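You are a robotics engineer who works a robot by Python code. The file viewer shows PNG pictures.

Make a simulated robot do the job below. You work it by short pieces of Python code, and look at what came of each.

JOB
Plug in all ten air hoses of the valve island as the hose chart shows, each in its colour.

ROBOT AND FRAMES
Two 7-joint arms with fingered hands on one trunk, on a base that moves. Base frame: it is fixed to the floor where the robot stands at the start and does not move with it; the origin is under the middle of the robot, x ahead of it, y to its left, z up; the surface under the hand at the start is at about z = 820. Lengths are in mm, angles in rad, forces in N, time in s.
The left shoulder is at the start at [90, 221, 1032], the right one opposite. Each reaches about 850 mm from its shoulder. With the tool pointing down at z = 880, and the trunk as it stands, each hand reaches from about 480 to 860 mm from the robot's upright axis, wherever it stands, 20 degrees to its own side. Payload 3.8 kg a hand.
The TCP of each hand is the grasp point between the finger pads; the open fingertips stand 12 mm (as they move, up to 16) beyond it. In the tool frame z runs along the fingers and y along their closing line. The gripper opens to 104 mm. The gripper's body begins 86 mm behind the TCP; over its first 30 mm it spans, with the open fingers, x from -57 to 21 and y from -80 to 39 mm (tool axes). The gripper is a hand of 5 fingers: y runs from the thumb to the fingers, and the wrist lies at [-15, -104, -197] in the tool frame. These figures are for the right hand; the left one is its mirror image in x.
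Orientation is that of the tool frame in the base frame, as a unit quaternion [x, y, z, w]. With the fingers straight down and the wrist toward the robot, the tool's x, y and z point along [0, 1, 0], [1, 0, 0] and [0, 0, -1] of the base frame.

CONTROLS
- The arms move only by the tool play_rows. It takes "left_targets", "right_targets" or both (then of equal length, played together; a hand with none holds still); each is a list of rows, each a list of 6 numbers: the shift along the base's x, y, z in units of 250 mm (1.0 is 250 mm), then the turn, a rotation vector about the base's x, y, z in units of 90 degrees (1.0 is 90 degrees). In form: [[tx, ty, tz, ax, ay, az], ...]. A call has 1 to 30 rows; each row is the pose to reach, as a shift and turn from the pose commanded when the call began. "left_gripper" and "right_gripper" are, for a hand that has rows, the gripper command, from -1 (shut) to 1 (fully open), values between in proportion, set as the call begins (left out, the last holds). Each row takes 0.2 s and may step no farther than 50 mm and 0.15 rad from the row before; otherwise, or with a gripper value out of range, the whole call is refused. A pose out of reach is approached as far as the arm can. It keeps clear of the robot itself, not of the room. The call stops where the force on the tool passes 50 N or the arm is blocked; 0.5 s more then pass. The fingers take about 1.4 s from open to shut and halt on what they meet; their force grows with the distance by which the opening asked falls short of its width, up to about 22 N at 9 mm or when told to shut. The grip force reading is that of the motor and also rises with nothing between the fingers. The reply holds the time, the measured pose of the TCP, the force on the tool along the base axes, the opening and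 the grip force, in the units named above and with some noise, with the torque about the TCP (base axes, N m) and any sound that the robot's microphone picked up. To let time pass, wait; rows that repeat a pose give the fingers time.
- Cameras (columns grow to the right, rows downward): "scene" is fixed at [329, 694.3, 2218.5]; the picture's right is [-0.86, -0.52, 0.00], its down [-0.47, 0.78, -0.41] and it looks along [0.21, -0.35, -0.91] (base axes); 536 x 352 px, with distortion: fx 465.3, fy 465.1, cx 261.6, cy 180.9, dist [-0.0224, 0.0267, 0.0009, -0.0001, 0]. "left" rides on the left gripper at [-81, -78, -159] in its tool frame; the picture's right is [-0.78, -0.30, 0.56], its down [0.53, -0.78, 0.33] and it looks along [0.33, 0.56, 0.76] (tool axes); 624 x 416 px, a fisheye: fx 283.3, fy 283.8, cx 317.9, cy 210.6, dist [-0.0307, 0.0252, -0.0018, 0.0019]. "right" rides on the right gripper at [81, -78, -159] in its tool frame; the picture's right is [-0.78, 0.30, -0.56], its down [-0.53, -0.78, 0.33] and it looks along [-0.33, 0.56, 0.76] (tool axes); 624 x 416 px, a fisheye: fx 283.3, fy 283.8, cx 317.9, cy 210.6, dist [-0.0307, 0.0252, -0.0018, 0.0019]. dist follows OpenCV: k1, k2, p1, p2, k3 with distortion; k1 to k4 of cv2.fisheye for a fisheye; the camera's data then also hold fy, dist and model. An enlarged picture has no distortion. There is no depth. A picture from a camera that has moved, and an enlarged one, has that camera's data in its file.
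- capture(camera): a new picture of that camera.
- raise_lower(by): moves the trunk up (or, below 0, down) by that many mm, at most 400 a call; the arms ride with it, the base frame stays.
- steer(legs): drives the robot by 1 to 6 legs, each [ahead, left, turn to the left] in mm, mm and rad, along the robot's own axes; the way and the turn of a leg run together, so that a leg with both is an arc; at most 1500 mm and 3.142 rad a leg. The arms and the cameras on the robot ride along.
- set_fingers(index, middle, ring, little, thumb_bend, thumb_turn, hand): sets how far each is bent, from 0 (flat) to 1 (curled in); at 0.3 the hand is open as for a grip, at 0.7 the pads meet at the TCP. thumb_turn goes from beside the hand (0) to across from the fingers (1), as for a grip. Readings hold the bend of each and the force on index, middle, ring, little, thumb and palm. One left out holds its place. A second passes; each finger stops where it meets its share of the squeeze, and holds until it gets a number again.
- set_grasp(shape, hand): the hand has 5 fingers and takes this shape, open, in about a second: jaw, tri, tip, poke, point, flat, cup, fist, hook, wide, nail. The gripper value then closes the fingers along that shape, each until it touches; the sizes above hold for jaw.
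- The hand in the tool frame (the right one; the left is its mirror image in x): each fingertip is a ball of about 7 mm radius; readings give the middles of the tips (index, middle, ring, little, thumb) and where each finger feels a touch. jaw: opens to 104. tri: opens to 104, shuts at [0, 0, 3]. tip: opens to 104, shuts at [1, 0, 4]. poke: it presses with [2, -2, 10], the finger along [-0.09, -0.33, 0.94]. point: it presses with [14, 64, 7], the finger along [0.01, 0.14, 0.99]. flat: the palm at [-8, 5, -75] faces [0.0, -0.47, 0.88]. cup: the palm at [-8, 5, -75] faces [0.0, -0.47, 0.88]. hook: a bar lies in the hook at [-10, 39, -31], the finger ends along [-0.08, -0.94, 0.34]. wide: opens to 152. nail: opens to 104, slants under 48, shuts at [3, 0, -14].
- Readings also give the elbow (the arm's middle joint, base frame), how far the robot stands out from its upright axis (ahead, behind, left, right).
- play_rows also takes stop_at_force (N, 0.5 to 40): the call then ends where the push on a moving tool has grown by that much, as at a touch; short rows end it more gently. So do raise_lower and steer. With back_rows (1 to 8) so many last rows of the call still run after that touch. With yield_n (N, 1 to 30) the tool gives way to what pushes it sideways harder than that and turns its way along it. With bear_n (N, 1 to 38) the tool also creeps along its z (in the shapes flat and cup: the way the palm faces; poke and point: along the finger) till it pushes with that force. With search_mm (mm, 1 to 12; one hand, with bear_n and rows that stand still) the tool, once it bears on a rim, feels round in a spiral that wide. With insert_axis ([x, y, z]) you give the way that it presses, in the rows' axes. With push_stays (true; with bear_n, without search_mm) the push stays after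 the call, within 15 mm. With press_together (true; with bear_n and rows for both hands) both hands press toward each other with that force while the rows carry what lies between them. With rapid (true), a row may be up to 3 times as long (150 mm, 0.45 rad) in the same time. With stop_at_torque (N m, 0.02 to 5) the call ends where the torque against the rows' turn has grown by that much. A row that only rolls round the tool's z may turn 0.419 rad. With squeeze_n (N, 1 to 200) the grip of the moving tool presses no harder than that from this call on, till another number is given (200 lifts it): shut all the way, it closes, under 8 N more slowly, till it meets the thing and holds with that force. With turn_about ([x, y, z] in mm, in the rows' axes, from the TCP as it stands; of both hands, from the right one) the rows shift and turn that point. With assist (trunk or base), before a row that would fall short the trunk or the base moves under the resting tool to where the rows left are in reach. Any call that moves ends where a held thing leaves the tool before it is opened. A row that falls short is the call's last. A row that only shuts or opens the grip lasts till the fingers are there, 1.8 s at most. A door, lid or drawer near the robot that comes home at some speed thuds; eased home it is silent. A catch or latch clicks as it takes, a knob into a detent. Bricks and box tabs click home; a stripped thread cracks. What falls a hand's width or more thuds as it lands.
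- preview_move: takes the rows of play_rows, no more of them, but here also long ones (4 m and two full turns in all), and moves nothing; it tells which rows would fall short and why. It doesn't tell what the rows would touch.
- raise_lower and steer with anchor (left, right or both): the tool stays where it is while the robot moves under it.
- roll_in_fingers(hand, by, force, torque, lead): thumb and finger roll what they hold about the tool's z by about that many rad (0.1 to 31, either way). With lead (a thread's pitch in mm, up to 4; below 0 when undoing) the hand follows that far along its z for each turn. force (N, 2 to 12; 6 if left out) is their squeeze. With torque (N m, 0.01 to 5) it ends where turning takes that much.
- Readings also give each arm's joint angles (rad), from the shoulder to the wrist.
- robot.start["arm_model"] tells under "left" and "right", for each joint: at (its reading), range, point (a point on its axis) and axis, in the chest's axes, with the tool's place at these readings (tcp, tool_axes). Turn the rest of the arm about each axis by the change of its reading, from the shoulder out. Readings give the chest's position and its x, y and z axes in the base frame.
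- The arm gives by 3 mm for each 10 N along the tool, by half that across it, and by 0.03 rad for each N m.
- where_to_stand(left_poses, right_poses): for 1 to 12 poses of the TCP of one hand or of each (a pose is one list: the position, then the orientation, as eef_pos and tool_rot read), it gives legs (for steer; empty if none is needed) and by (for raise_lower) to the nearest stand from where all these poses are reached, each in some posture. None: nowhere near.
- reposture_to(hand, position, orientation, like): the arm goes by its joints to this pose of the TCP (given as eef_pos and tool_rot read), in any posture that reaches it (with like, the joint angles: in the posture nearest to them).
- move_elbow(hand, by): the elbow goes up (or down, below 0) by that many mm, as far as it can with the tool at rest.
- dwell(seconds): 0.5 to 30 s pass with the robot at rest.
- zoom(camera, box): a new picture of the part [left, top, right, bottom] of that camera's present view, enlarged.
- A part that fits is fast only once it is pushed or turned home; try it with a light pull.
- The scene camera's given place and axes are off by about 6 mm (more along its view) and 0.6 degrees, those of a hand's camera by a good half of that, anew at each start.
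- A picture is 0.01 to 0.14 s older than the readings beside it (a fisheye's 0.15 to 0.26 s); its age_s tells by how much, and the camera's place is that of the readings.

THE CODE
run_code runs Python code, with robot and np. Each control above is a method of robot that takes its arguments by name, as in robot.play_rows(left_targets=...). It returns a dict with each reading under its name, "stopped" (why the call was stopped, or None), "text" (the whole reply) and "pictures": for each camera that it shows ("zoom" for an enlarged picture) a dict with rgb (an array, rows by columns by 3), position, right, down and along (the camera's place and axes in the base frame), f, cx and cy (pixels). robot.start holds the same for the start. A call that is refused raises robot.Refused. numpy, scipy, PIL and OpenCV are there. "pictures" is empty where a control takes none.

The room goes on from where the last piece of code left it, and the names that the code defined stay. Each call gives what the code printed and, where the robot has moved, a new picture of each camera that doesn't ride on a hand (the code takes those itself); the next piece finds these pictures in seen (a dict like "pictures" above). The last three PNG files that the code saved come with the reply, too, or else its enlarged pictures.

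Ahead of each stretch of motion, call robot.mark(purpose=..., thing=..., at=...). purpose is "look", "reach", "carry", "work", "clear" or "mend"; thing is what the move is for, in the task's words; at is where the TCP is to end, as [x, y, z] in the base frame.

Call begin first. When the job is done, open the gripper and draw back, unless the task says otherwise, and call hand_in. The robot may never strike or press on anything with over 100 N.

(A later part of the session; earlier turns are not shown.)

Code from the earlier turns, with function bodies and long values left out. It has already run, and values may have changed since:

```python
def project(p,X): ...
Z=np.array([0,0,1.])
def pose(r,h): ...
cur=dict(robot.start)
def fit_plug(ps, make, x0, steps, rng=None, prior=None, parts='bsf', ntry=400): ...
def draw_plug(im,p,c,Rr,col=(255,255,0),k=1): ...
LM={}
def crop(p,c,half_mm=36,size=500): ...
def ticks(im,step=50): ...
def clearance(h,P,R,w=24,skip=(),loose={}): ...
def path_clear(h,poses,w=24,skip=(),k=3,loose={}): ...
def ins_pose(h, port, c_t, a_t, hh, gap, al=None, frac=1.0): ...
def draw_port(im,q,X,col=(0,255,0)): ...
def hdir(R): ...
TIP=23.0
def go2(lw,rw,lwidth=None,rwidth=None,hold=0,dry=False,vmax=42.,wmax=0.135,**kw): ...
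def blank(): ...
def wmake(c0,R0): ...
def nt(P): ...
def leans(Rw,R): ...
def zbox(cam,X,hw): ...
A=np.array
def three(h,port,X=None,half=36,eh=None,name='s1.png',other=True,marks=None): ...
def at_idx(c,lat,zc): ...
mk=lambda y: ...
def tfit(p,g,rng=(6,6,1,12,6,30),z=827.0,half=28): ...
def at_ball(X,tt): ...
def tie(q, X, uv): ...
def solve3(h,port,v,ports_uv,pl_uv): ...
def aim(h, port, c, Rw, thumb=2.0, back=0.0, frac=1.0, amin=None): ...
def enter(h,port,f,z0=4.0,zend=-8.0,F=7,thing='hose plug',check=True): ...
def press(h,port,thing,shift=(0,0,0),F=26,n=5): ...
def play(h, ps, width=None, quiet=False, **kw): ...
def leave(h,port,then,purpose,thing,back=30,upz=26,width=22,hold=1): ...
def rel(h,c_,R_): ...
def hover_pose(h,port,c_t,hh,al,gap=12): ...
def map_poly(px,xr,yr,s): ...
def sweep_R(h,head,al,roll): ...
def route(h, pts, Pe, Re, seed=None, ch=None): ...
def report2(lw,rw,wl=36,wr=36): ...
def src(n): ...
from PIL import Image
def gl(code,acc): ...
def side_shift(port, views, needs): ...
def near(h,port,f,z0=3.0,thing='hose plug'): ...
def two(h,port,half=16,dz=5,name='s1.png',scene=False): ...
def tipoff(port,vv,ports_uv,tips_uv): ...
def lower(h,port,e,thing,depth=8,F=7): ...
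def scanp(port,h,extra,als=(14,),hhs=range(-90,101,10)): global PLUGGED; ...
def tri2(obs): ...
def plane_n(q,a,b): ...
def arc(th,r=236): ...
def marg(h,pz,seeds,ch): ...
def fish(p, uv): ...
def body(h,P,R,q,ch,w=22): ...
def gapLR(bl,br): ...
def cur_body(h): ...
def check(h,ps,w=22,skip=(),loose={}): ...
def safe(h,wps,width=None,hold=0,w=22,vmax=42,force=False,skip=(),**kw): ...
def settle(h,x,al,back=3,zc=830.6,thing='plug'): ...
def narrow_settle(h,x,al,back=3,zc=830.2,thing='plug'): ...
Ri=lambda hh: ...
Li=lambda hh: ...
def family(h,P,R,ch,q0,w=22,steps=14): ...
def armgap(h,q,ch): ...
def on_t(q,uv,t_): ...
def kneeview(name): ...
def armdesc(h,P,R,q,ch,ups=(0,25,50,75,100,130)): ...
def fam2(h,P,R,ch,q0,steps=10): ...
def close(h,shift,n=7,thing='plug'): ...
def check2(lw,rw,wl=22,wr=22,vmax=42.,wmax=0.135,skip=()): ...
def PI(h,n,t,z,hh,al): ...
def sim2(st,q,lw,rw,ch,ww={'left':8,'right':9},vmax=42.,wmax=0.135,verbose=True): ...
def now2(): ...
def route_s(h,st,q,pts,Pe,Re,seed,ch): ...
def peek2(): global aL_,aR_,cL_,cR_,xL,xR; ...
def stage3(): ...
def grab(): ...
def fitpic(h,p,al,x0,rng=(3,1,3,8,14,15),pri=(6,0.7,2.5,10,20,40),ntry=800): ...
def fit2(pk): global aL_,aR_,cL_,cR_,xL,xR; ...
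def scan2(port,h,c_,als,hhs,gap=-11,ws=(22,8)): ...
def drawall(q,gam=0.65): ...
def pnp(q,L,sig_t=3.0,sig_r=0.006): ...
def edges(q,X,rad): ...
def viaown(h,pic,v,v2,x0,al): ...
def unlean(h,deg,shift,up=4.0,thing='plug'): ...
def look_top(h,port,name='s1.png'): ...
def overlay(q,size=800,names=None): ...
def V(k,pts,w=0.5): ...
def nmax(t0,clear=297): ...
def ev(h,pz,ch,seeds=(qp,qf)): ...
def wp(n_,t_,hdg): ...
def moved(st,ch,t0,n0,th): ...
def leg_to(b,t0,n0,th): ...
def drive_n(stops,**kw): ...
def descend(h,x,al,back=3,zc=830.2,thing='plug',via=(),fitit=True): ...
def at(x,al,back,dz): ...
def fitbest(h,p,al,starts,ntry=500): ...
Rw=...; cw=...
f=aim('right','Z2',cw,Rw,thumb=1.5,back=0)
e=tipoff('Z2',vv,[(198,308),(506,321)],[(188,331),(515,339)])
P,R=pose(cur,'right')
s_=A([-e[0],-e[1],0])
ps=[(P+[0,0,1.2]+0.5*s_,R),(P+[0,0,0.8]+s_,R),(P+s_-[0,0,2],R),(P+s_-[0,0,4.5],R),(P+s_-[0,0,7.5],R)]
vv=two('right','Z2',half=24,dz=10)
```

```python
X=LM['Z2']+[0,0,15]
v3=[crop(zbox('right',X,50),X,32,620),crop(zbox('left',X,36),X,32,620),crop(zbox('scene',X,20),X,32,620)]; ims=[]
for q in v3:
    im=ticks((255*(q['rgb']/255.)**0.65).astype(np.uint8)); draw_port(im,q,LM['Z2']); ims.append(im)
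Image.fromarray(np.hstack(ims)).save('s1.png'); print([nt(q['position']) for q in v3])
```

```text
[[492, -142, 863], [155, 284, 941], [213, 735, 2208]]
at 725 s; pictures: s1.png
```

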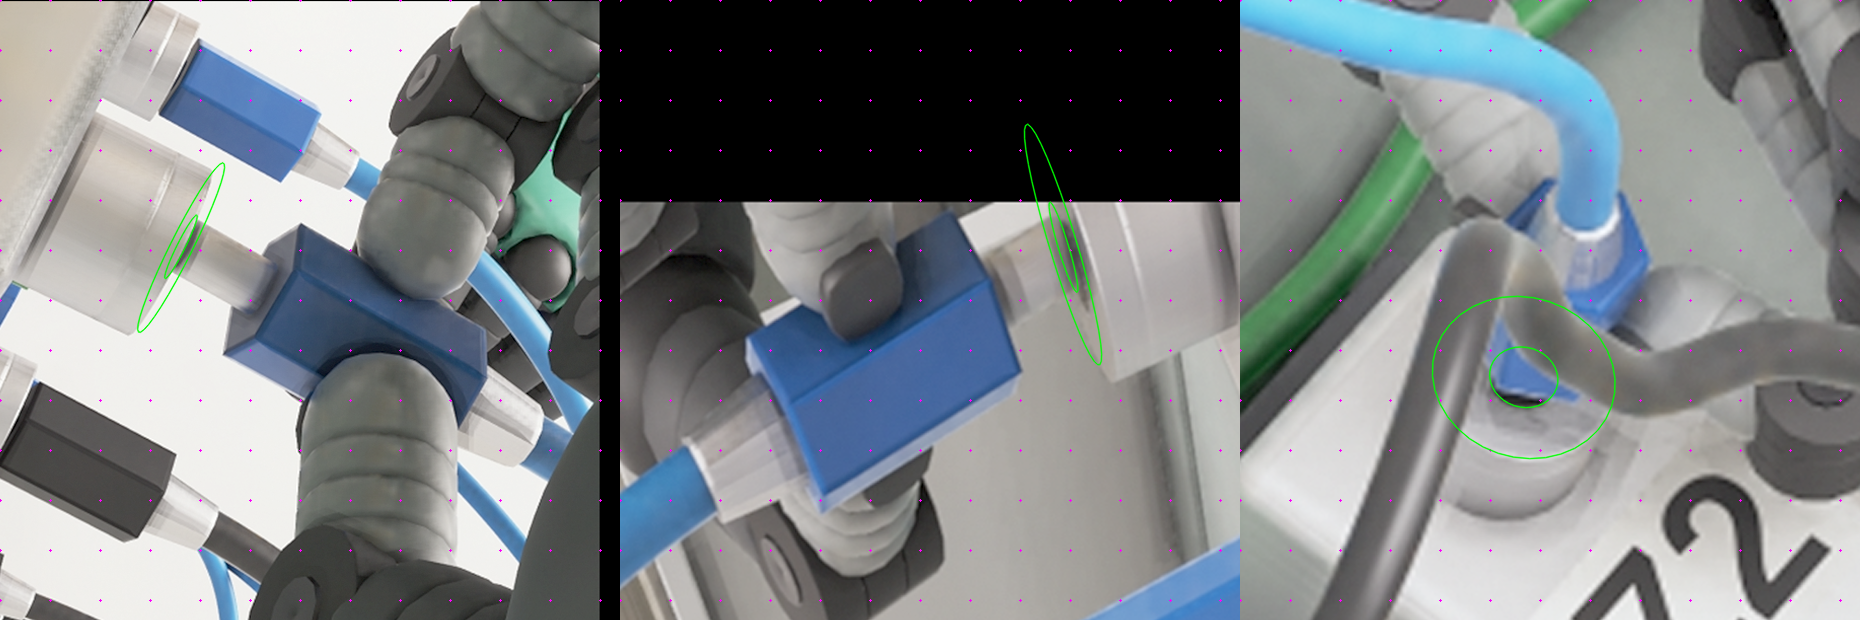

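```python
cw,Rw=solve3('right','Z2',v3,[(172.5,248.5),(455,262),(280,376)],[[(174,243),(257,287),None,(531,443)],[(448,247),(372,290),None,(85,480)],[None,None,(340,252),(349,208)]])
P,R=pose(cur,'right'); print('alpha',np.degrees(np.arcsin((R.T@Rw[:,0])[2])), (cw+TIP*Rw[:,0]-LM['Z2']).round(1))
for bk in (0,-2,-4):
    f=aim('right','Z2',cw,Rw,thumb=1.0,back=bk); print(bk,path_clear('right',[f(3),f(-11)],w=22,skip=('Z2',)),np.degrees(np.arcsin(-f(3)[1][2,2])).round(1),nt(f(-11)[0]+f(-11)[1]@A([81,-78,-159])))
blank()
```

```text
res [-0.7 -1.5  2.2  0.3 -1.  -4.   2.2 -1.5 -3.   3.1 -1.3 -1.8 -3.2 -2.1
 -2.3  0.3]
cam shifts [array([-0.5, -0.2,  0.6]), array([-1.1, -1. ,  0.7]), array([-0.3, -0.1,  0. ])]
lean fwd,left [7.3, 1.2] tip-port d,left,z [-1.6  0.2 -0.7]
alpha 5.289492555052302 [-0.6 -1.5 -0.7]
0 [(-14.5, 'table', 'cam', 1), (12.5, 'PZ1', 'idx', 1), (12.9, 'JET', 'palm', 1)] 5.3 [490, -141, 831]
-2 [(-8.8, 'table', 'cam', 1), (11.9, 'PZ1', 'idx', 1), (15.4, 'JET', 'palm', 1)] 7.3 [490, -143, 836]
-4 [(-3.0, 'table', 'cam', 1), (11.4, 'PZ1', 'idx', 1), (16.7, 'cZ1', 'idx', 1)] 9.3 [490, -144, 842]
at 725 s; pictures: b.png
```

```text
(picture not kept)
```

```python
P,R=pose(cur,'right'); d=hdir(R); s_=1.8*d
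ps=[(P+[0,0,1.2]+0.6*s_,R),(P+[0,0,0.8]+s_,R),(P+s_-[0,0,1.8],R),(P+s_-[0,0,4.0],R)]
r=play('right',ps,stop_at_force=6); print('moved',(A(cur['right_eef_pos'])-P).round(1))
def look3(h,port,name='s1.png'):
    X=LM[port]+[0,0,15]; o='left' if h=='right' else 'right'
    v=[crop(zbox(h,X,50),X,32,620),crop(zbox(o,X,36),X,32,620),crop(zbox('scene',X,20),X,32,620)]; ims=[]
    for q in v:
        im=ticks((255*(q['rgb']/255.)**0.65).astype(np.uint8)); draw_port(im,q,LM[port]); ims.append(im)
    Image.fromarray(np.hstack(ims)).save(name); return v
v3=look3('right','Z2')
```

```text
t 728.8 stopped stopped in row 4 (right hand): the force on the tool changed by as much as was asked; the commanded pose now lies on the row's line, as far along as the tool got
  right pos [427.3, -39.3, 909.9] F [-0.8, 1.0, 0.8] w 6.9 ff [19.2, 0.1, 0.0, 0.0, 19.9, 0.0] q [0.51, 0.82, -0.68, 1.2, -0.76, 1.43, -0.14]
  > left_touch: [[-2.8, 5.7, -12.7], -, -, -, [-2.2, -7.4, -15.0]]
  > right_touch: [[2.8, 4.6, -7.5], -, -, -, [4.3, -8.7, -10.7]]
  > right joints allow a turn about the tool's z of: [5.934, -5.236]
  > stops so far: 3
  > stopped in row 4 (right hand): the force on the tool changed by as much as was asked; the commanded pose now lies on the row's line, as far along as the tool got
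moved [-0.1  1.   2.1]
at 731 s; pictures: scene, s1.png
```

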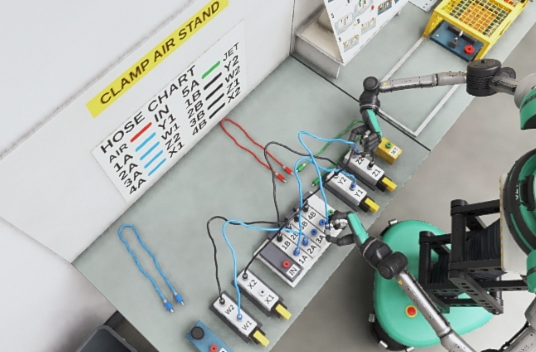

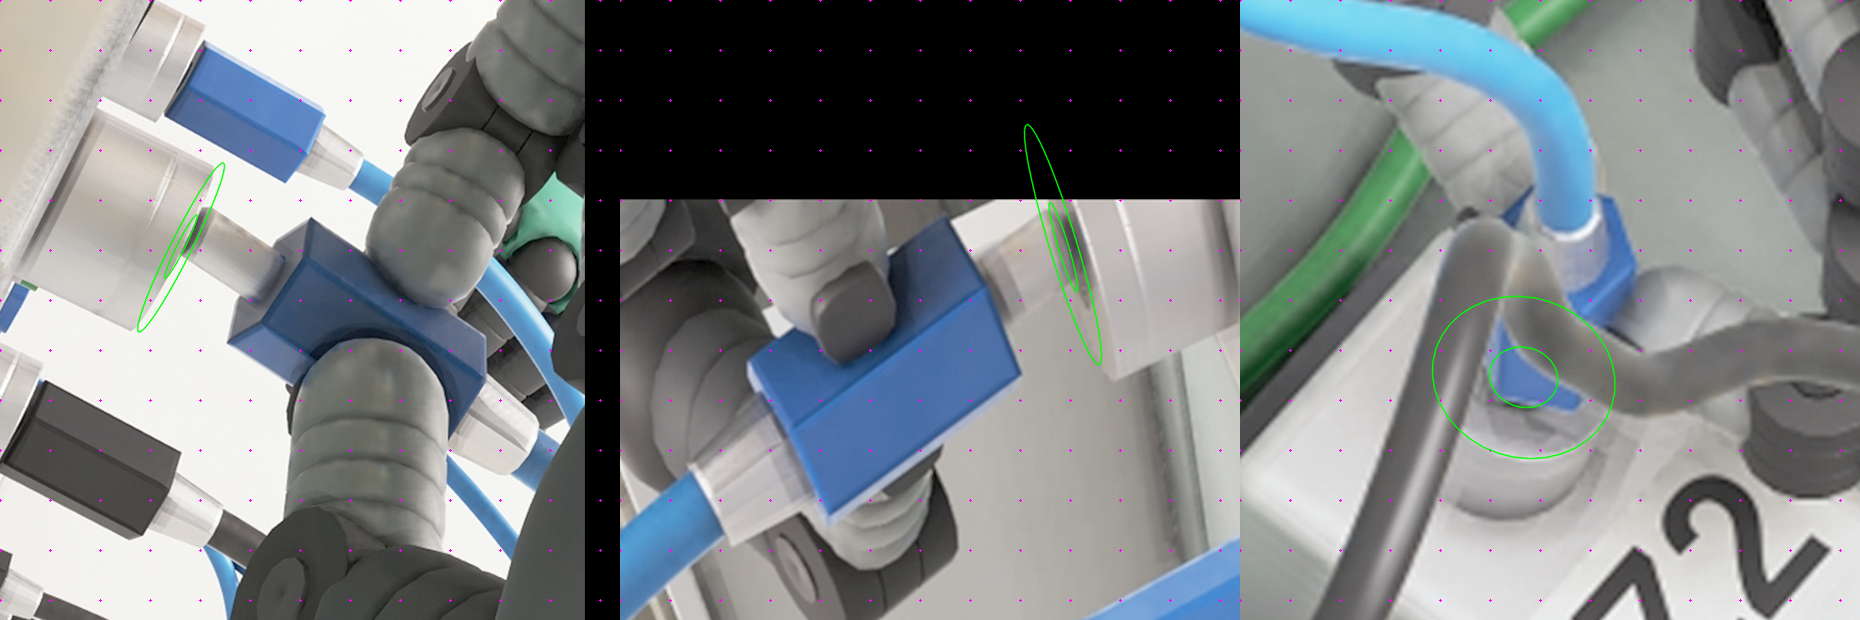

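```python
cw,Rw=solve3('right','Z2',v3,[(176.5,245.5),(455,262),(280,376)],[[(183,228),(266,279),None,(525,451)],[(441,239),(372,288),None,(90,499)],[None,None,(328,253),(329,208)]])
P,R=pose(cur,'right'); print('alpha',np.degrees(np.arcsin((R.T@Rw[:,0])[2])), 'tip',(cw+TIP*Rw[:,0]-LM['Z2']).round(1),'centre in tool',(R.T@(cw-P)).round(1),(R.T@Rw[:,0]).round(3))
print(cur['right_fingertips'][0],cur['right_fingertips'][4],cur['right_torque'])
blank()
```

```text
res [-0.1 -1.   1.5  0.6 -0.2 -3.1  3.3 -2.2 -3.6  3.1 -0.5 -1.3 -2.8 -1.7
 -1.3  0.4]
cam shifts [array([-0.1, -0.1,  0.4]), array([-1.1, -0.9,  0.7]), array([-0.3, -0.1,  0. ])]
lean fwd,left [8.8, -2.1] tip-port d,left,z [-1.5  1.6 -0.4]
alpha 3.9135131400533547 tip [-2.  -1.  -0.4] centre in tool [ 6.3 -3.  -9.7] [0.996 0.052 0.068]
[3.1, 9.5, -12.3] [4.8, -12.2, -15.5] [-0.03, 0.02, 0.0]
at 731 s; pictures: b.png
```

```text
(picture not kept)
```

```python
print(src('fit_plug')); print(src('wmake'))
qs=[tie(q,LM['Z2'],uv)[0] for q,uv in zip(v3,[(176.5,245.5),(455,262),(280,376)])]
best=None
for roll in (-20,0,20):
  for dd in (0,2.5):
    mk=wmake(cw+dd*hdir(R),Rw); x,s=fit_plug(qs,mk,[0,0,0,0,0,roll],[.5,.5,.5,2,2,4],rng=(2,2,1.5,4,4,12),prior=lambda x:0.0,ntry=400)
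    if best is None or s>best[1]: best=(x,s,mk)
x,s,mk=best; c2,R2=mk(x); d=hdir(R); lft=np.cross(Z,d); tp=c2+TIP*R2[:,0]-LM['Z2']; print(x.round(1),s,leans(R2,R),A([tp@d,tp@lft,tp[2]]).round(1),(R.T@(c2-P)).round(1))
ims=[]
for q in qs:
    im=(255*(q['rgb']/255.)**0.65).astype(np.uint8).copy(); draw_port(im,q,LM['Z2']); draw_plug(im,q,c2,R2); ims.append(im)
Image.fromarray(np.hstack(ims)).save('s1.png')
```

```text
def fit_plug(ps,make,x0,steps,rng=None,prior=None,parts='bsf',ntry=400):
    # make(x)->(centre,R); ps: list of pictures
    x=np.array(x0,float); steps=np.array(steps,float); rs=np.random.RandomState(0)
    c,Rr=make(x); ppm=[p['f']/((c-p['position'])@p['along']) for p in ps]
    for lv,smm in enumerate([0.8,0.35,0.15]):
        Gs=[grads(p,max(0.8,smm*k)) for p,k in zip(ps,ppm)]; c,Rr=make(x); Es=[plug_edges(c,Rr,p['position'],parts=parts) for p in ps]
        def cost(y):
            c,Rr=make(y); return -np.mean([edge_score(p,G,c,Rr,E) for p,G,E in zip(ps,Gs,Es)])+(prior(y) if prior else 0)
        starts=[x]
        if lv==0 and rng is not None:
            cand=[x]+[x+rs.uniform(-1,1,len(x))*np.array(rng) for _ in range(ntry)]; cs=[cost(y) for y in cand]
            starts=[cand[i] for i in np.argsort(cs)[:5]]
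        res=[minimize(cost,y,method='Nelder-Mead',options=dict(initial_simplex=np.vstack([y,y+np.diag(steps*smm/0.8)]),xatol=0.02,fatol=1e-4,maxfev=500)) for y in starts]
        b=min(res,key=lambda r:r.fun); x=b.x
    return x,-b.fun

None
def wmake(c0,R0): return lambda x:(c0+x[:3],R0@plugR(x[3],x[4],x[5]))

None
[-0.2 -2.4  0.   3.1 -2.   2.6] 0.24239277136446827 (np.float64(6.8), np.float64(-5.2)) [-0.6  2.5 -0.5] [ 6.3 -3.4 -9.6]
at 731 s; pictures: s1.png
```

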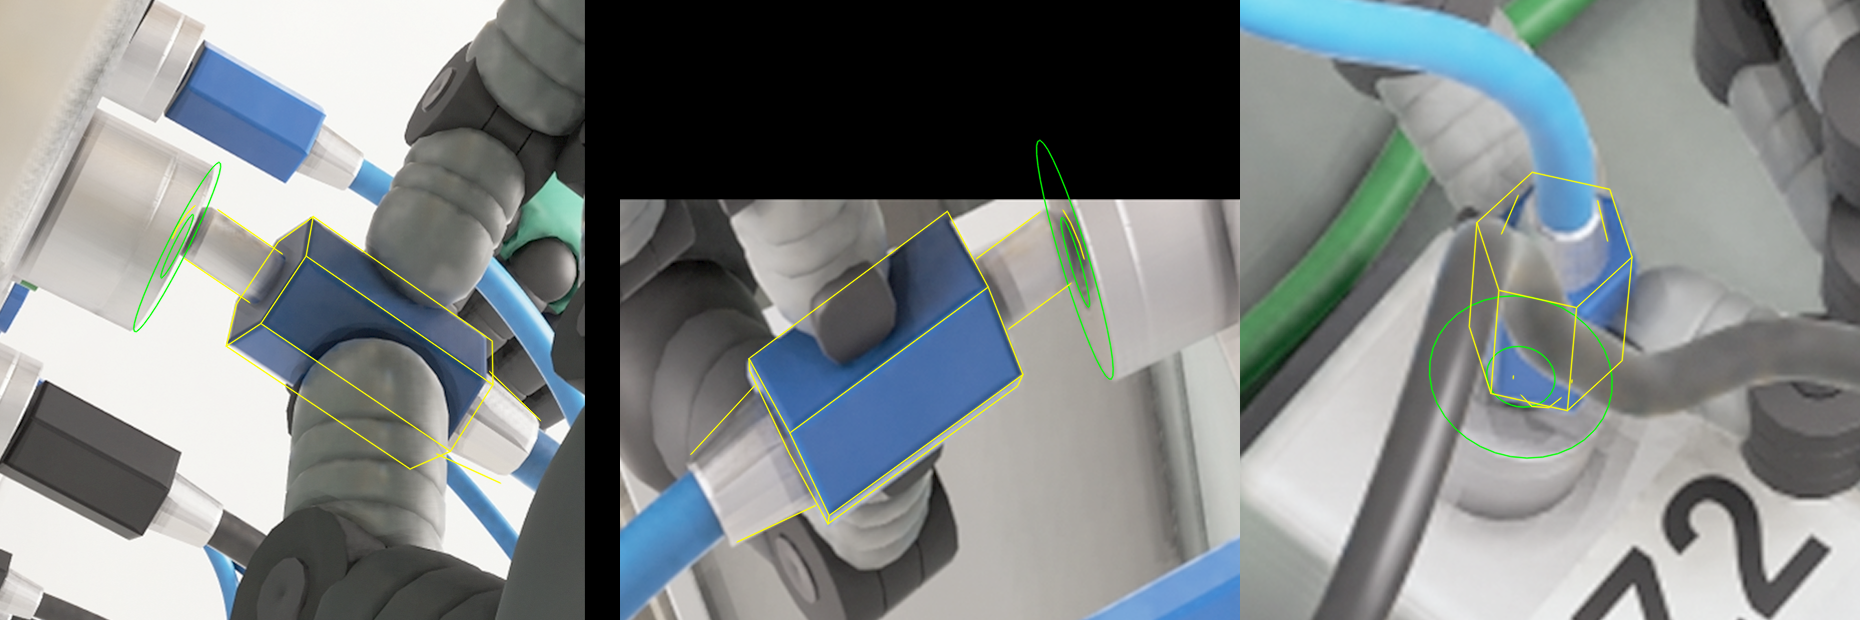

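```python
P,R=pose(cur,'right'); d=hdir(R)
robot.mark(purpose='mend',thing='stand the blue plug upright over Z2',at=[float(v) for v in P-5*d])
ps=[(P-[0,0,1.0],R),(P-[0,0,1.5],R)]+[(P-s*d-[0,0,1.5],R) for s in (1.5,3.2,4.8,5.5,5.5)]
r=play('right',ps,bear_n=4,insert_axis=[0,0,-1]); print('moved',(A(cur['right_eef_pos'])-P).round(1))
v3=look3('right','Z2')
```

```text
t 733.0 stopped None
  right pos [425.5, -40.9, 905.3] F [1.8, 3.1, 2.4] w 6.9 ff [16.9, 0.0, 0.0, 0.0, 20.1, 0.0] q [0.5, 0.82, -0.68, 1.19, -0.76, 1.44, -0.16]
  > left_touch: [[-4.0, 6.9, -13.6], -, -, -, [-2.6, -7.9, -14.6]]
  > right_touch: [[0.6, 5.1, -8.5], -, -, -, [4.0, -8.5, -10.1]]
  > right joints allow a turn about the tool's z of: [5.934, -5.236]
  > stops so far: 3
moved [-1.8 -1.6 -4.6]
at 735 s; pictures: scene, s1.png
```

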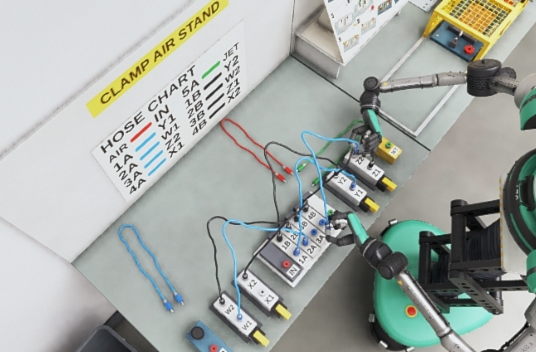

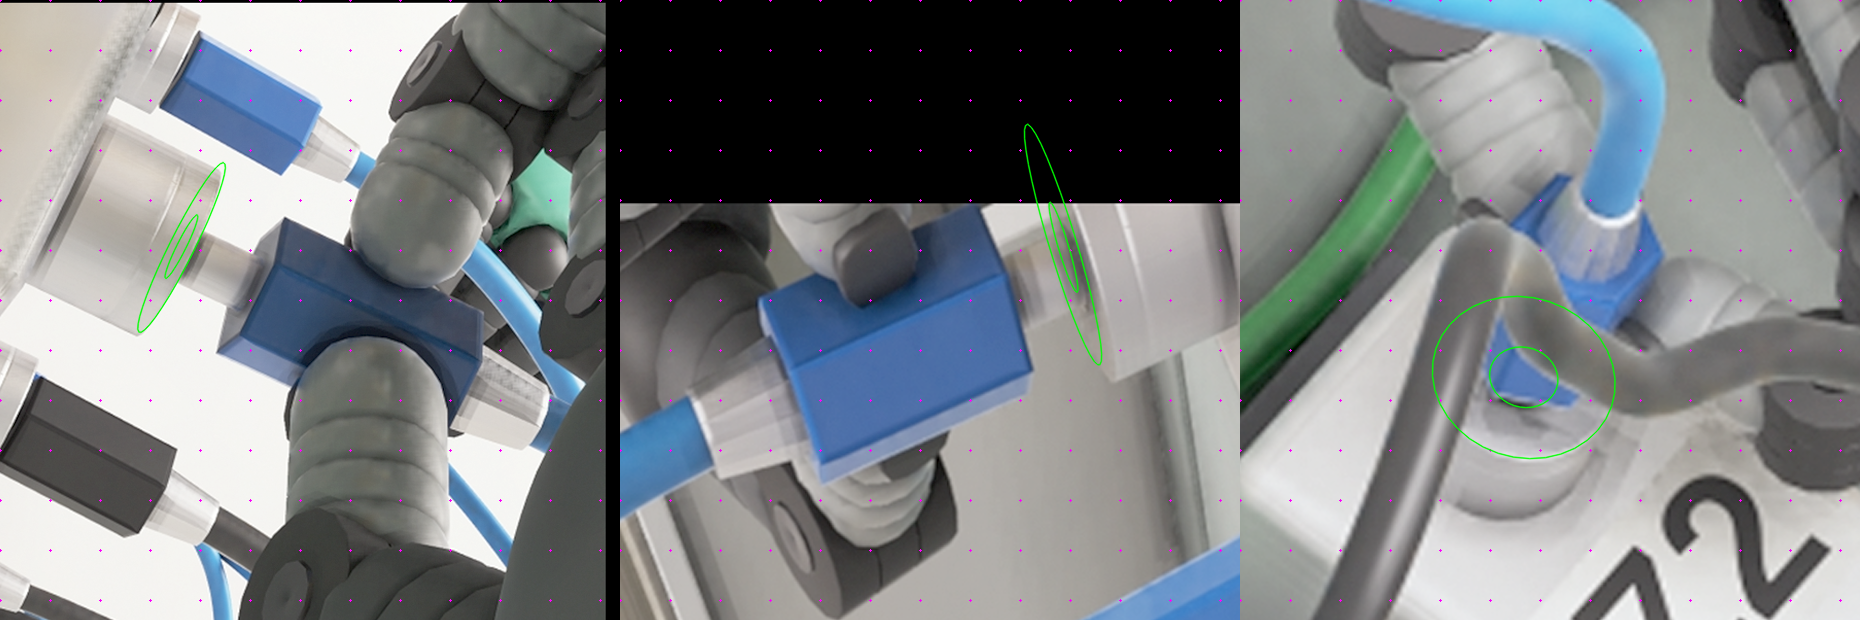

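```python
cw,Rw=solve3('right','Z2',v3,[(179,250),(455,262),(280,376)],[[None,(247,280),None,(538,423)],[None,(395,288),None,(86,437)],[None,None,(358,240),(371,190)]])
P,R=pose(cur,'right'); print('alpha',np.degrees(np.arcsin((R.T@Rw[:,0])[2])), 'tip',(cw+TIP*Rw[:,0]-LM['Z2']).round(1),'centre',(cw-LM['Z2']).round(1),'centre in tool',(R.T@(cw-P)).round(1),(R.T@Rw[:,0]).round(3))
print(clearance('right',P-[0,0,8],R,22,skip=('Z2',))[:3]); blank()
```

```text
res [ 0.8 -1.4 -1.2 -2.1 -3.2  1.1 -1.  -3.2 -4.5 -0.4 -2.3  0.1]
cam shifts [array([-0.4, -0.1, -0. ]), array([-1.1, -0.9,  0.7]), array([-0.3, -0.1,  0. ])]
lean fwd,left [-1.5, -0.7] tip-port d,left,z [ 1.   1.4 -3.1]
alpha 13.98009256234448 tip [-1.1  1.3 -3.1] centre [-1.   0.6 19.9] centre in tool [ 4.  -4.1 -9.8] [0.97  0.026 0.242]
[(9.4, 'table', 'cam'), (9.7, 'PZ1', 'idx'), (14.9, 'cZ1', 'idx')]
at 735 s; pictures: b.png
```

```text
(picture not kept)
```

```python
P,R=pose(cur,'right'); s_=A([0.6,1.4,0])
robot.mark(purpose='work',thing='blue hose into Z2',at=[float(v) for v in P+s_-[0,0,8]])
r=play('right',[(P+0.6*s_-[0,0,2],R),(P+s_-[0,0,4.5],R),(P+s_-[0,0,7],R)]); print('moved',(A(cur['right_eef_pos'])-P).round(1))
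v3=look3('right','Z2')
```

```text
t 736.8 stopped None
  right pos [426.2, -41.3, 902.0] F [-0.2, 1.1, 9.1] w 7.0 ff [19.0, 0.0, 0.0, 0.0, 19.6, 0.0] q [0.51, 0.8, -0.68, 1.17, -0.76, 1.44, -0.17]
  > left_touch: [[-4.0, 6.4, -14.2], -, -, -, [-4.1, -7.7, -15.1]]
  > right_touch: [[2.2, 4.7, -9.2], -, -, -, [1.4, -7.6, -8.9]]
  > right joints allow a turn about the tool's z of: [5.934, -5.236]
  > stops so far: 3
moved [ 0.7 -0.4 -3.3]
at 739 s; pictures: scene, s1.png
```

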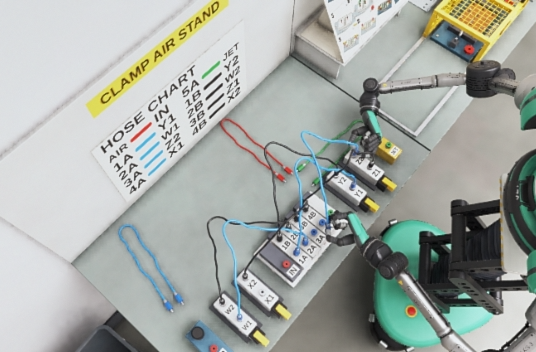

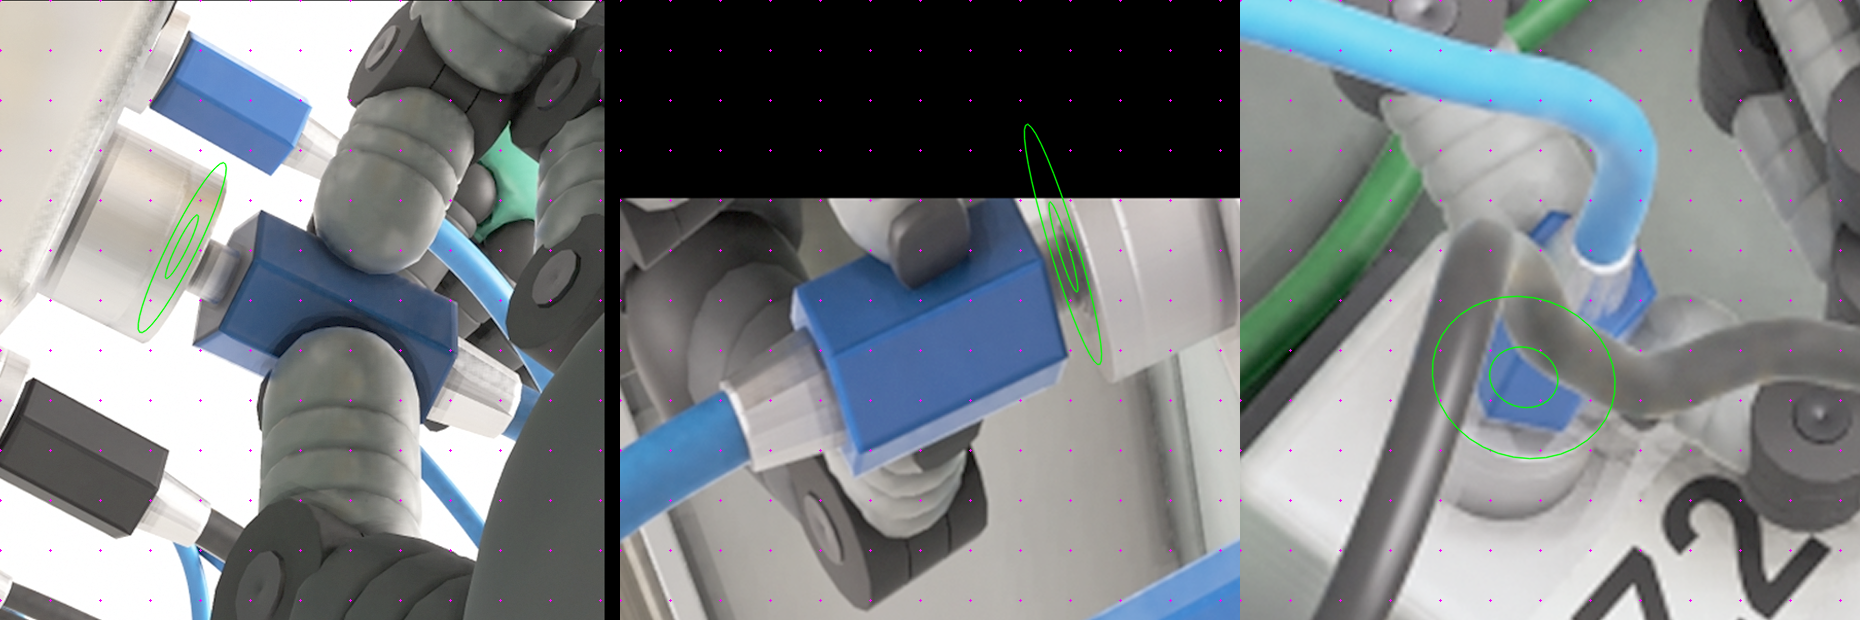

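```python
cw,Rw=solve3('right','Z2',v3,[(186,258),(455,262),(280,376)],[[None,(222,275),None,(507,414)],[None,(428,276),None,(115,427)],[None,None,(352,285),(365,240)]])
P,R=pose(cur,'right'); print('tip',(cw+TIP*Rw[:,0]-LM['Z2']).round(1),'centre',(cw-LM['Z2']).round(1))
q=v3[1]; print(project(q,A([LM['Z2'],LM['Z2']+[0,0,38]])).round(),project(v3[2],A([LM['Z2'],LM['Z2']+[0,0,38]])).round(),project(v3[0],A([LM['Z2'],LM['Z2']+[0,0,38]])).round()); blank()
```

```text
res [ 1.5 -2.8 -0.2 -5.4 -3.1  2.1  0.7 -1.6 -4.7 -1.8 -2.5 -1. ]
cam shifts [array([-0.9, -0. , -0.9]), array([-1.1, -1. ,  0.7]), array([-0.3, -0.1,  0. ])]
lean fwd,left [1.0, 1.9] tip-port d,left,z [ 1.7  1.7 -6.4]
tip [-1.2  2.1 -6.4] centre [-1.8  2.7 16.6]
[[443. 247.]
 [107. 406.]] [[283. 377.]
 [352. 205.]] [[181. 246.]
 [501. 405.]]
at 739 s; pictures: b.png
```

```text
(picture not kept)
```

```python
ok=press('right','Z2','blue hose',shift=(0.4,-2.0,0),n=6); print(ok)
v3=look3('right','Z2')
```

```text
t 740.8 stopped None
  right pos [426.7, -41.3, 890.3] F [-0.8, 1.9, 18.1] w 6.8 ff [27.2, 0.0, 0.1, 0.1, 20.1, 0.0] q [0.52, 0.78, -0.69, 1.11, -0.77, 1.46, -0.2]
  > left_mean force: [0.19, 0.03, 0.02]
  > left_touch: [[-4.6, 6.3, -13.5], -, -, -, [-2.8, -6.7, -15.1]]
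  > right_mean force: [-0.99, 2.56, 15.78]
  > right_touch: [[7.4, 6.3, -8.0], -, -, -, [-0.3, -7.6, -11.0]]
  > right joints allow a turn about the tool's z of: [6.109, -5.236]
  > heard: snap
  > stops so far: 3
t 742.4 stopped None
  right pos [426.9, -40.7, 895.2] F [1.4, 5.4, -5.2] w 6.2 ff [17.7, 0.0, 0.0, 0.2, 18.8, 0.0] q [0.51, 0.79, -0.69, 1.15, -0.77, 1.45, -0.18]
  > left_mean force: [-0.23, -0.08, -0.35]
  > left_touch: [[-4.1, 6.1, -14.3], -, -, -, [-4.0, -8.7, -15.5]]
  > right_mean force: [0.8, 4.37, -0.63]
  > right_touch: [[7.7, 6.1, -6.6], -, -, -, [5.1, -9.5, -8.5]]
  > right joints allow a turn about the tool's z of: [6.109, -5.236]
  > stops so far: 3
True
at 744 s; pictures: scene, s1.png
```

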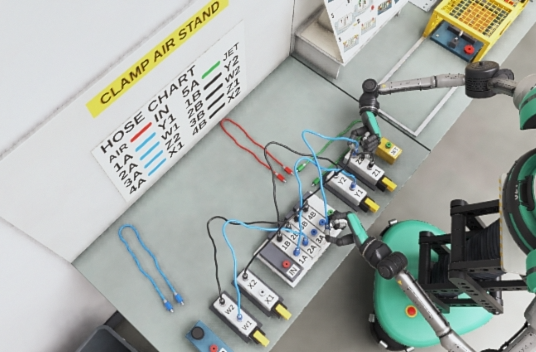

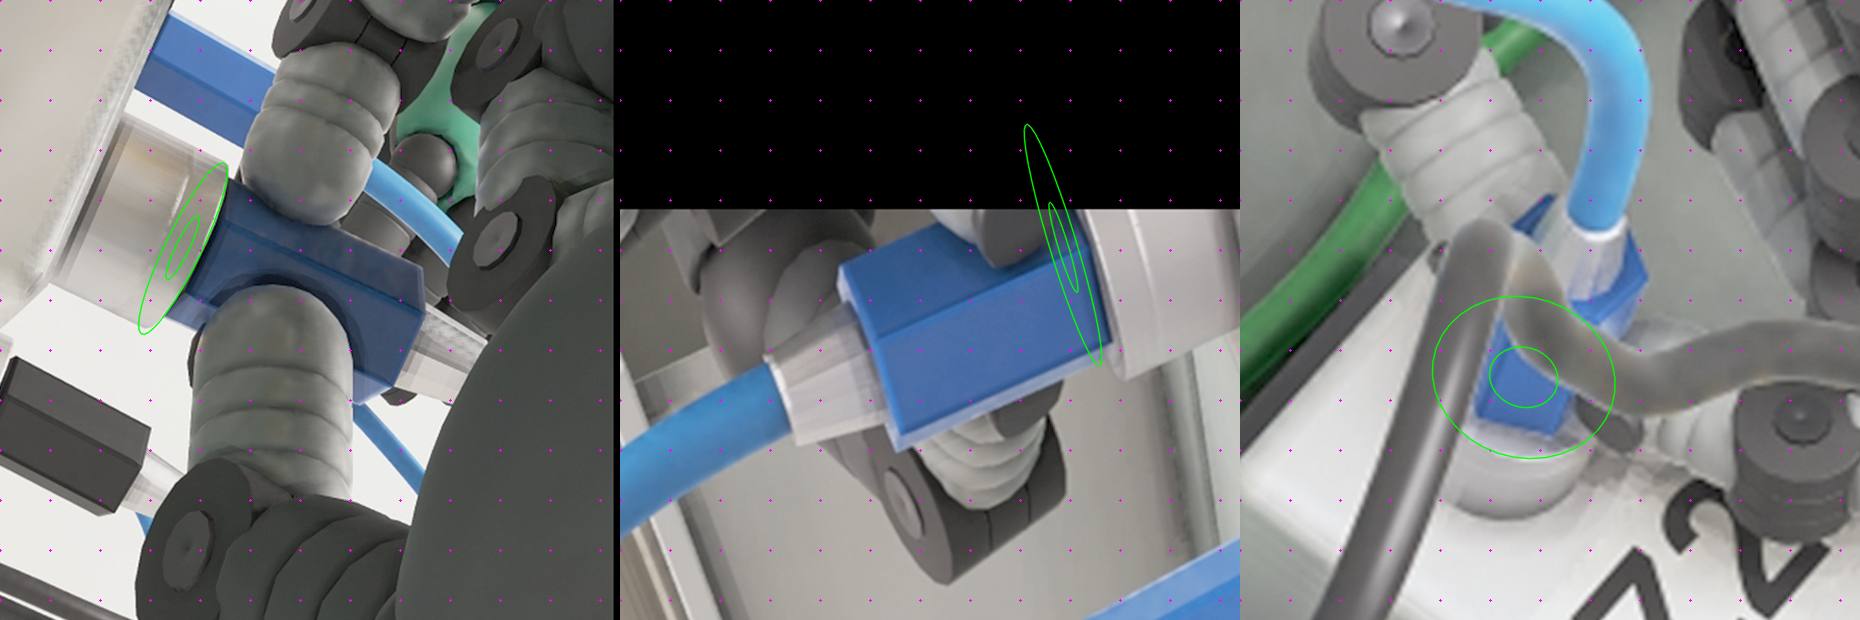

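```python
r=leave('right','Z2',[],None,None,back=34,upz=30)
pk=grab()
cL_,aL_,xL,i1=fitbest('left',pk['left'],15.5,[(1.5,0,0.5,y_,a_,r_) for y_,a_ in ((-12,2),(-8,-6)) for r_ in (-35,-15)],ntry=300)
Image.fromarray(i1).save('s1.png'); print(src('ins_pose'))
```

```text
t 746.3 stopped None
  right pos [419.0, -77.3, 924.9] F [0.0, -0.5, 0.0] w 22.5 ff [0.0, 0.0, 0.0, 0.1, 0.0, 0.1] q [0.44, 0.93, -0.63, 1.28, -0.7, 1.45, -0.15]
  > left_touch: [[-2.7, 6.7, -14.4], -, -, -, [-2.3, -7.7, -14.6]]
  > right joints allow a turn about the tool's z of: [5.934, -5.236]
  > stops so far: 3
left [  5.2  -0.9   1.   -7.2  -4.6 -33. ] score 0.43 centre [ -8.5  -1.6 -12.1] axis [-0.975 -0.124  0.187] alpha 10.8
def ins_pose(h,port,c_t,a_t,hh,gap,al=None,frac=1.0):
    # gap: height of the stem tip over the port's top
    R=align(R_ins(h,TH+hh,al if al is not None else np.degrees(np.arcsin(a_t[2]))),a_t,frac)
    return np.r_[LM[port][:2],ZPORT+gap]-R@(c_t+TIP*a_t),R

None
at 748 s; pictures: scene, s1.png
```

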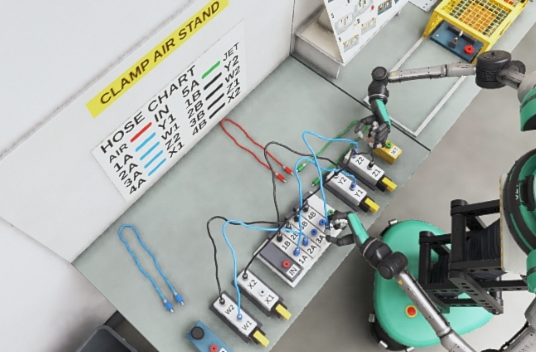

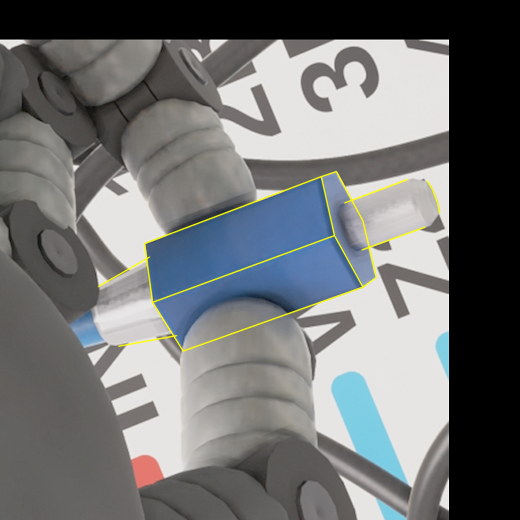

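```python
hl=ins_pose('left','3A',cL_,aL_,34,13)
lw=[(hl[0]+[0,0,14],hl[1]),hl]; rw=[PI('right',415,-55,990,80,15),PI('right',345,-45,1010,62,15),PI('right',312,35,1000,50,15)]
robot.mark(purpose='carry',thing='blue hose into 3A',at=[float(v) for v in hl[0]])
go2(lw,rw,hold=1)
v3=three('left','3A',LM['3A']+[0,0,22],half=38)
```

```text
t 750.4 stopped None
  left pos [426.5, 247.5, 925.9] F [-0.7, -0.2, -0.4] w 7.2 ff [11.2, 0.0, 0.1, 0.0, 11.6, 0.1] q [0.23, 0.53, -0.63, 1.69, 0.19, -0.03, -1.01]
  right pos [311.5, -17.2, 999.9] F [-0.1, 0.4, 0.0] w 22.6 ff [0.0, 0.0, 0.0, 0.1, 0.0, 0.0] q [0.08, 1.52, -0.75, 2.37, 0.71, 0.23, -1.17]
  > left_touch: [[-2.5, 6.3, -14.0], -, -, -, [-2.3, -7.7, -15.6]]
  > left joints allow a turn about the tool's z of: [4.014, -2.094]
  > right joints allow a turn about the tool's z of: [3.665, -0.175]
  > stops so far: 3
at 752 s; pictures: scene, s1.png
```

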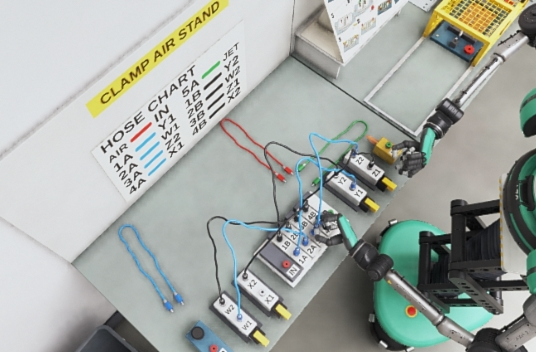

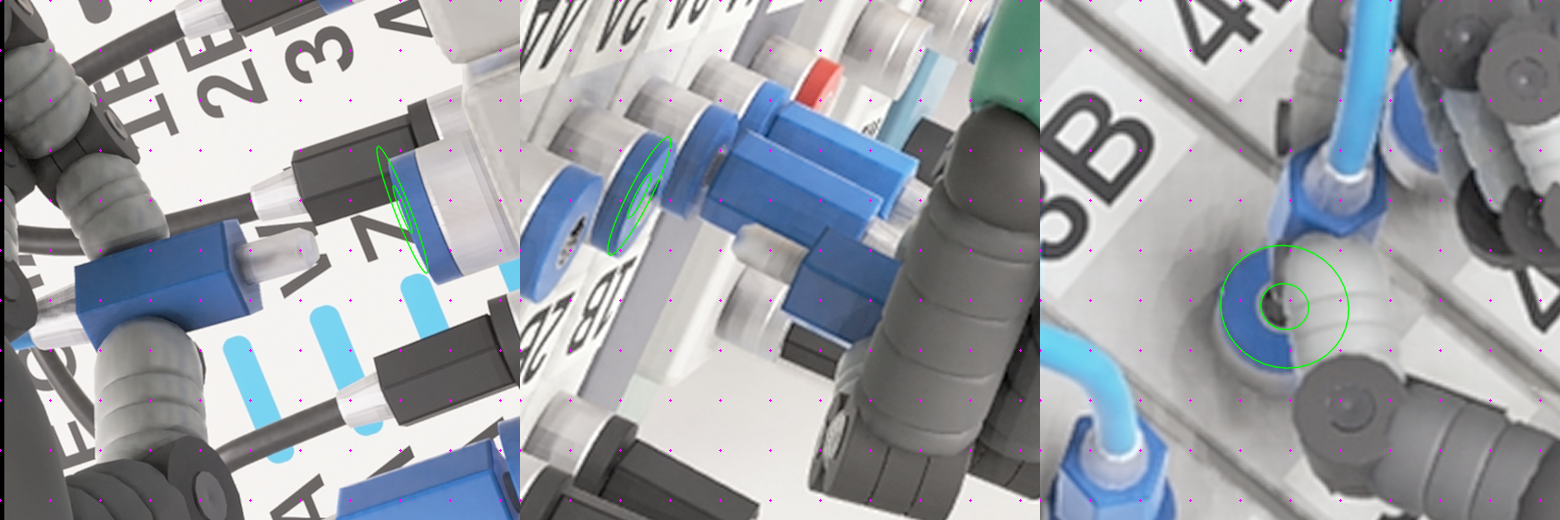

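```python
cw,Rw=solve3('left','3A',v3,[(413.5,221),(123,199),(242,307)],[[(316,243),(246,263),(82,308),None],[(216,240),(283,268),None,None],[None,None,(297,195),(307,168)]])
P,R=pose(cur,'left'); print('alpha',np.degrees(np.arcsin((R.T@Rw[:,0])[2])))
f=aim('left','3A',cw,Rw,thumb=1.5,back=1.0); cl=path_clear('left',[f(3),f(-11)],w=22,skip=('3A',)); print(cl)
if cl[0][0]>1:
    near('left','3A',f,thing='blue hose'); vv=two('left','3A')
else: blank()
```

```text
res [-0.9 -0.1 -1.2  0.8  4.   1.6 -0.6 -0.5  0.4  0.7  1.  -1.5  1.1 -0.4]
cam shifts [array([-0.1, -2.2,  0.9]), array([-0.3, -0. , -0.7]), array([-0.2, -0.3,  0.1])]
lean fwd,left [-1.9, -1.4] tip-port d,left,z [-1.8 -1.3 14.3]
alpha 12.778780649702489
[(9.9, 'P2A', 'thumb', 1), (12.9, 'c2A', 'thumb', 1), (13.0, 'isl', 'thumb', 1)]
clear [(9.9, 'P2A', 'thumb', 3), (12.9, 'c2A', 'thumb', 3), (13.0, 'isl', 'thumb', 3)]
t 753.9 stopped None
  left pos [427.0, 251.5, 915.3] F [-0.6, 0.0, -0.4] w 7.1 ff [10.6, 0.0, 0.0, 0.1, 11.0, 0.0] q [0.23, 0.52, -0.64, 1.64, 0.21, 0.04, -0.98]
  > left_touch: [[-2.9, 6.0, -13.7], -, -, -, [-2.3, -8.1, -14.9]]
  > left joints allow a turn about the tool's z of: [4.189, -2.094]
  > stops so far: 3
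at 755 s; pictures: scene, s1.png
```

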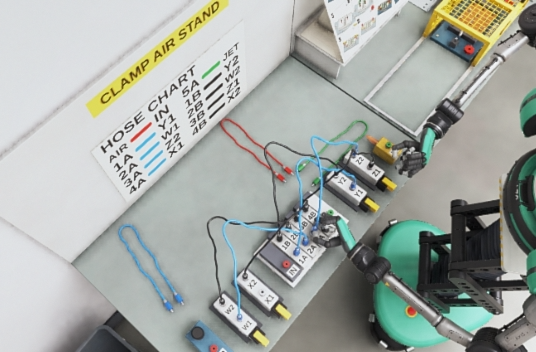

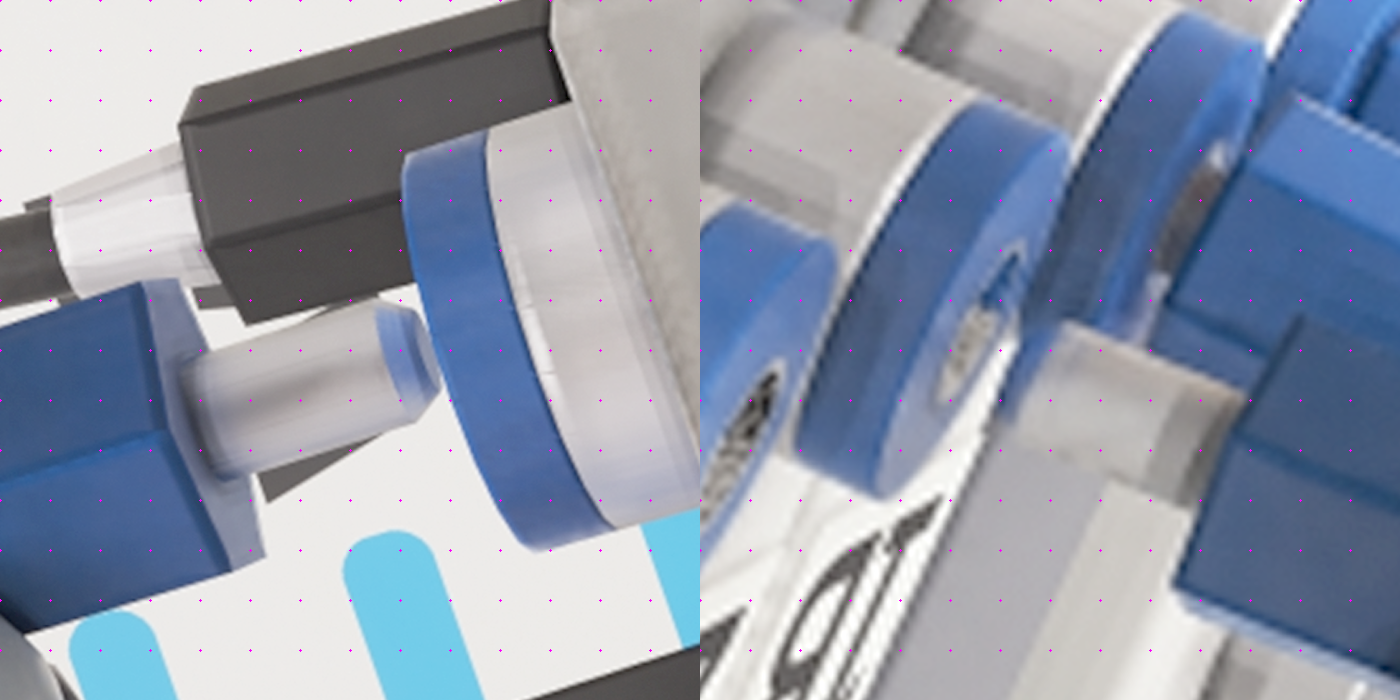

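```python
e=tipoff('3A',vv,[(470.5,353.5),(279,319)],[(426,351),(307,367)])
r=lower('left','3A',e,'blue hose',depth=8,F=7)
vv=two('left','3A',half=24,dz=10)
```

```text
tip - mouth [ 1.27 -0.69  2.13]
t 757.4 stopped stopped in row 4 (left hand): the force on the tool changed by as much as was asked; the commanded pose now lies on the row's line, as far along as the tool got
  left pos [427.1, 253.2, 909.9] F [0.6, 0.1, -0.4] w 6.3 ff [17.0, 0.0, 0.0, 0.0, 17.0, 0.1] q [0.23, 0.52, -0.64, 1.62, 0.2, 0.05, -0.98]
  > left_touch: [[-4.0, 6.9, -14.1], -, -, -, [-1.1, -6.1, -15.7]]
  > left joints allow a turn about the tool's z of: [4.189, -2.094]
  > stops so far: 3
  > stopped in row 4 (left hand): the force on the tool changed by as much as was asked; the commanded pose now lies on the row's line, as far along as the tool got
tip depth -3.3
at 758 s; pictures: scene, s1.png
```

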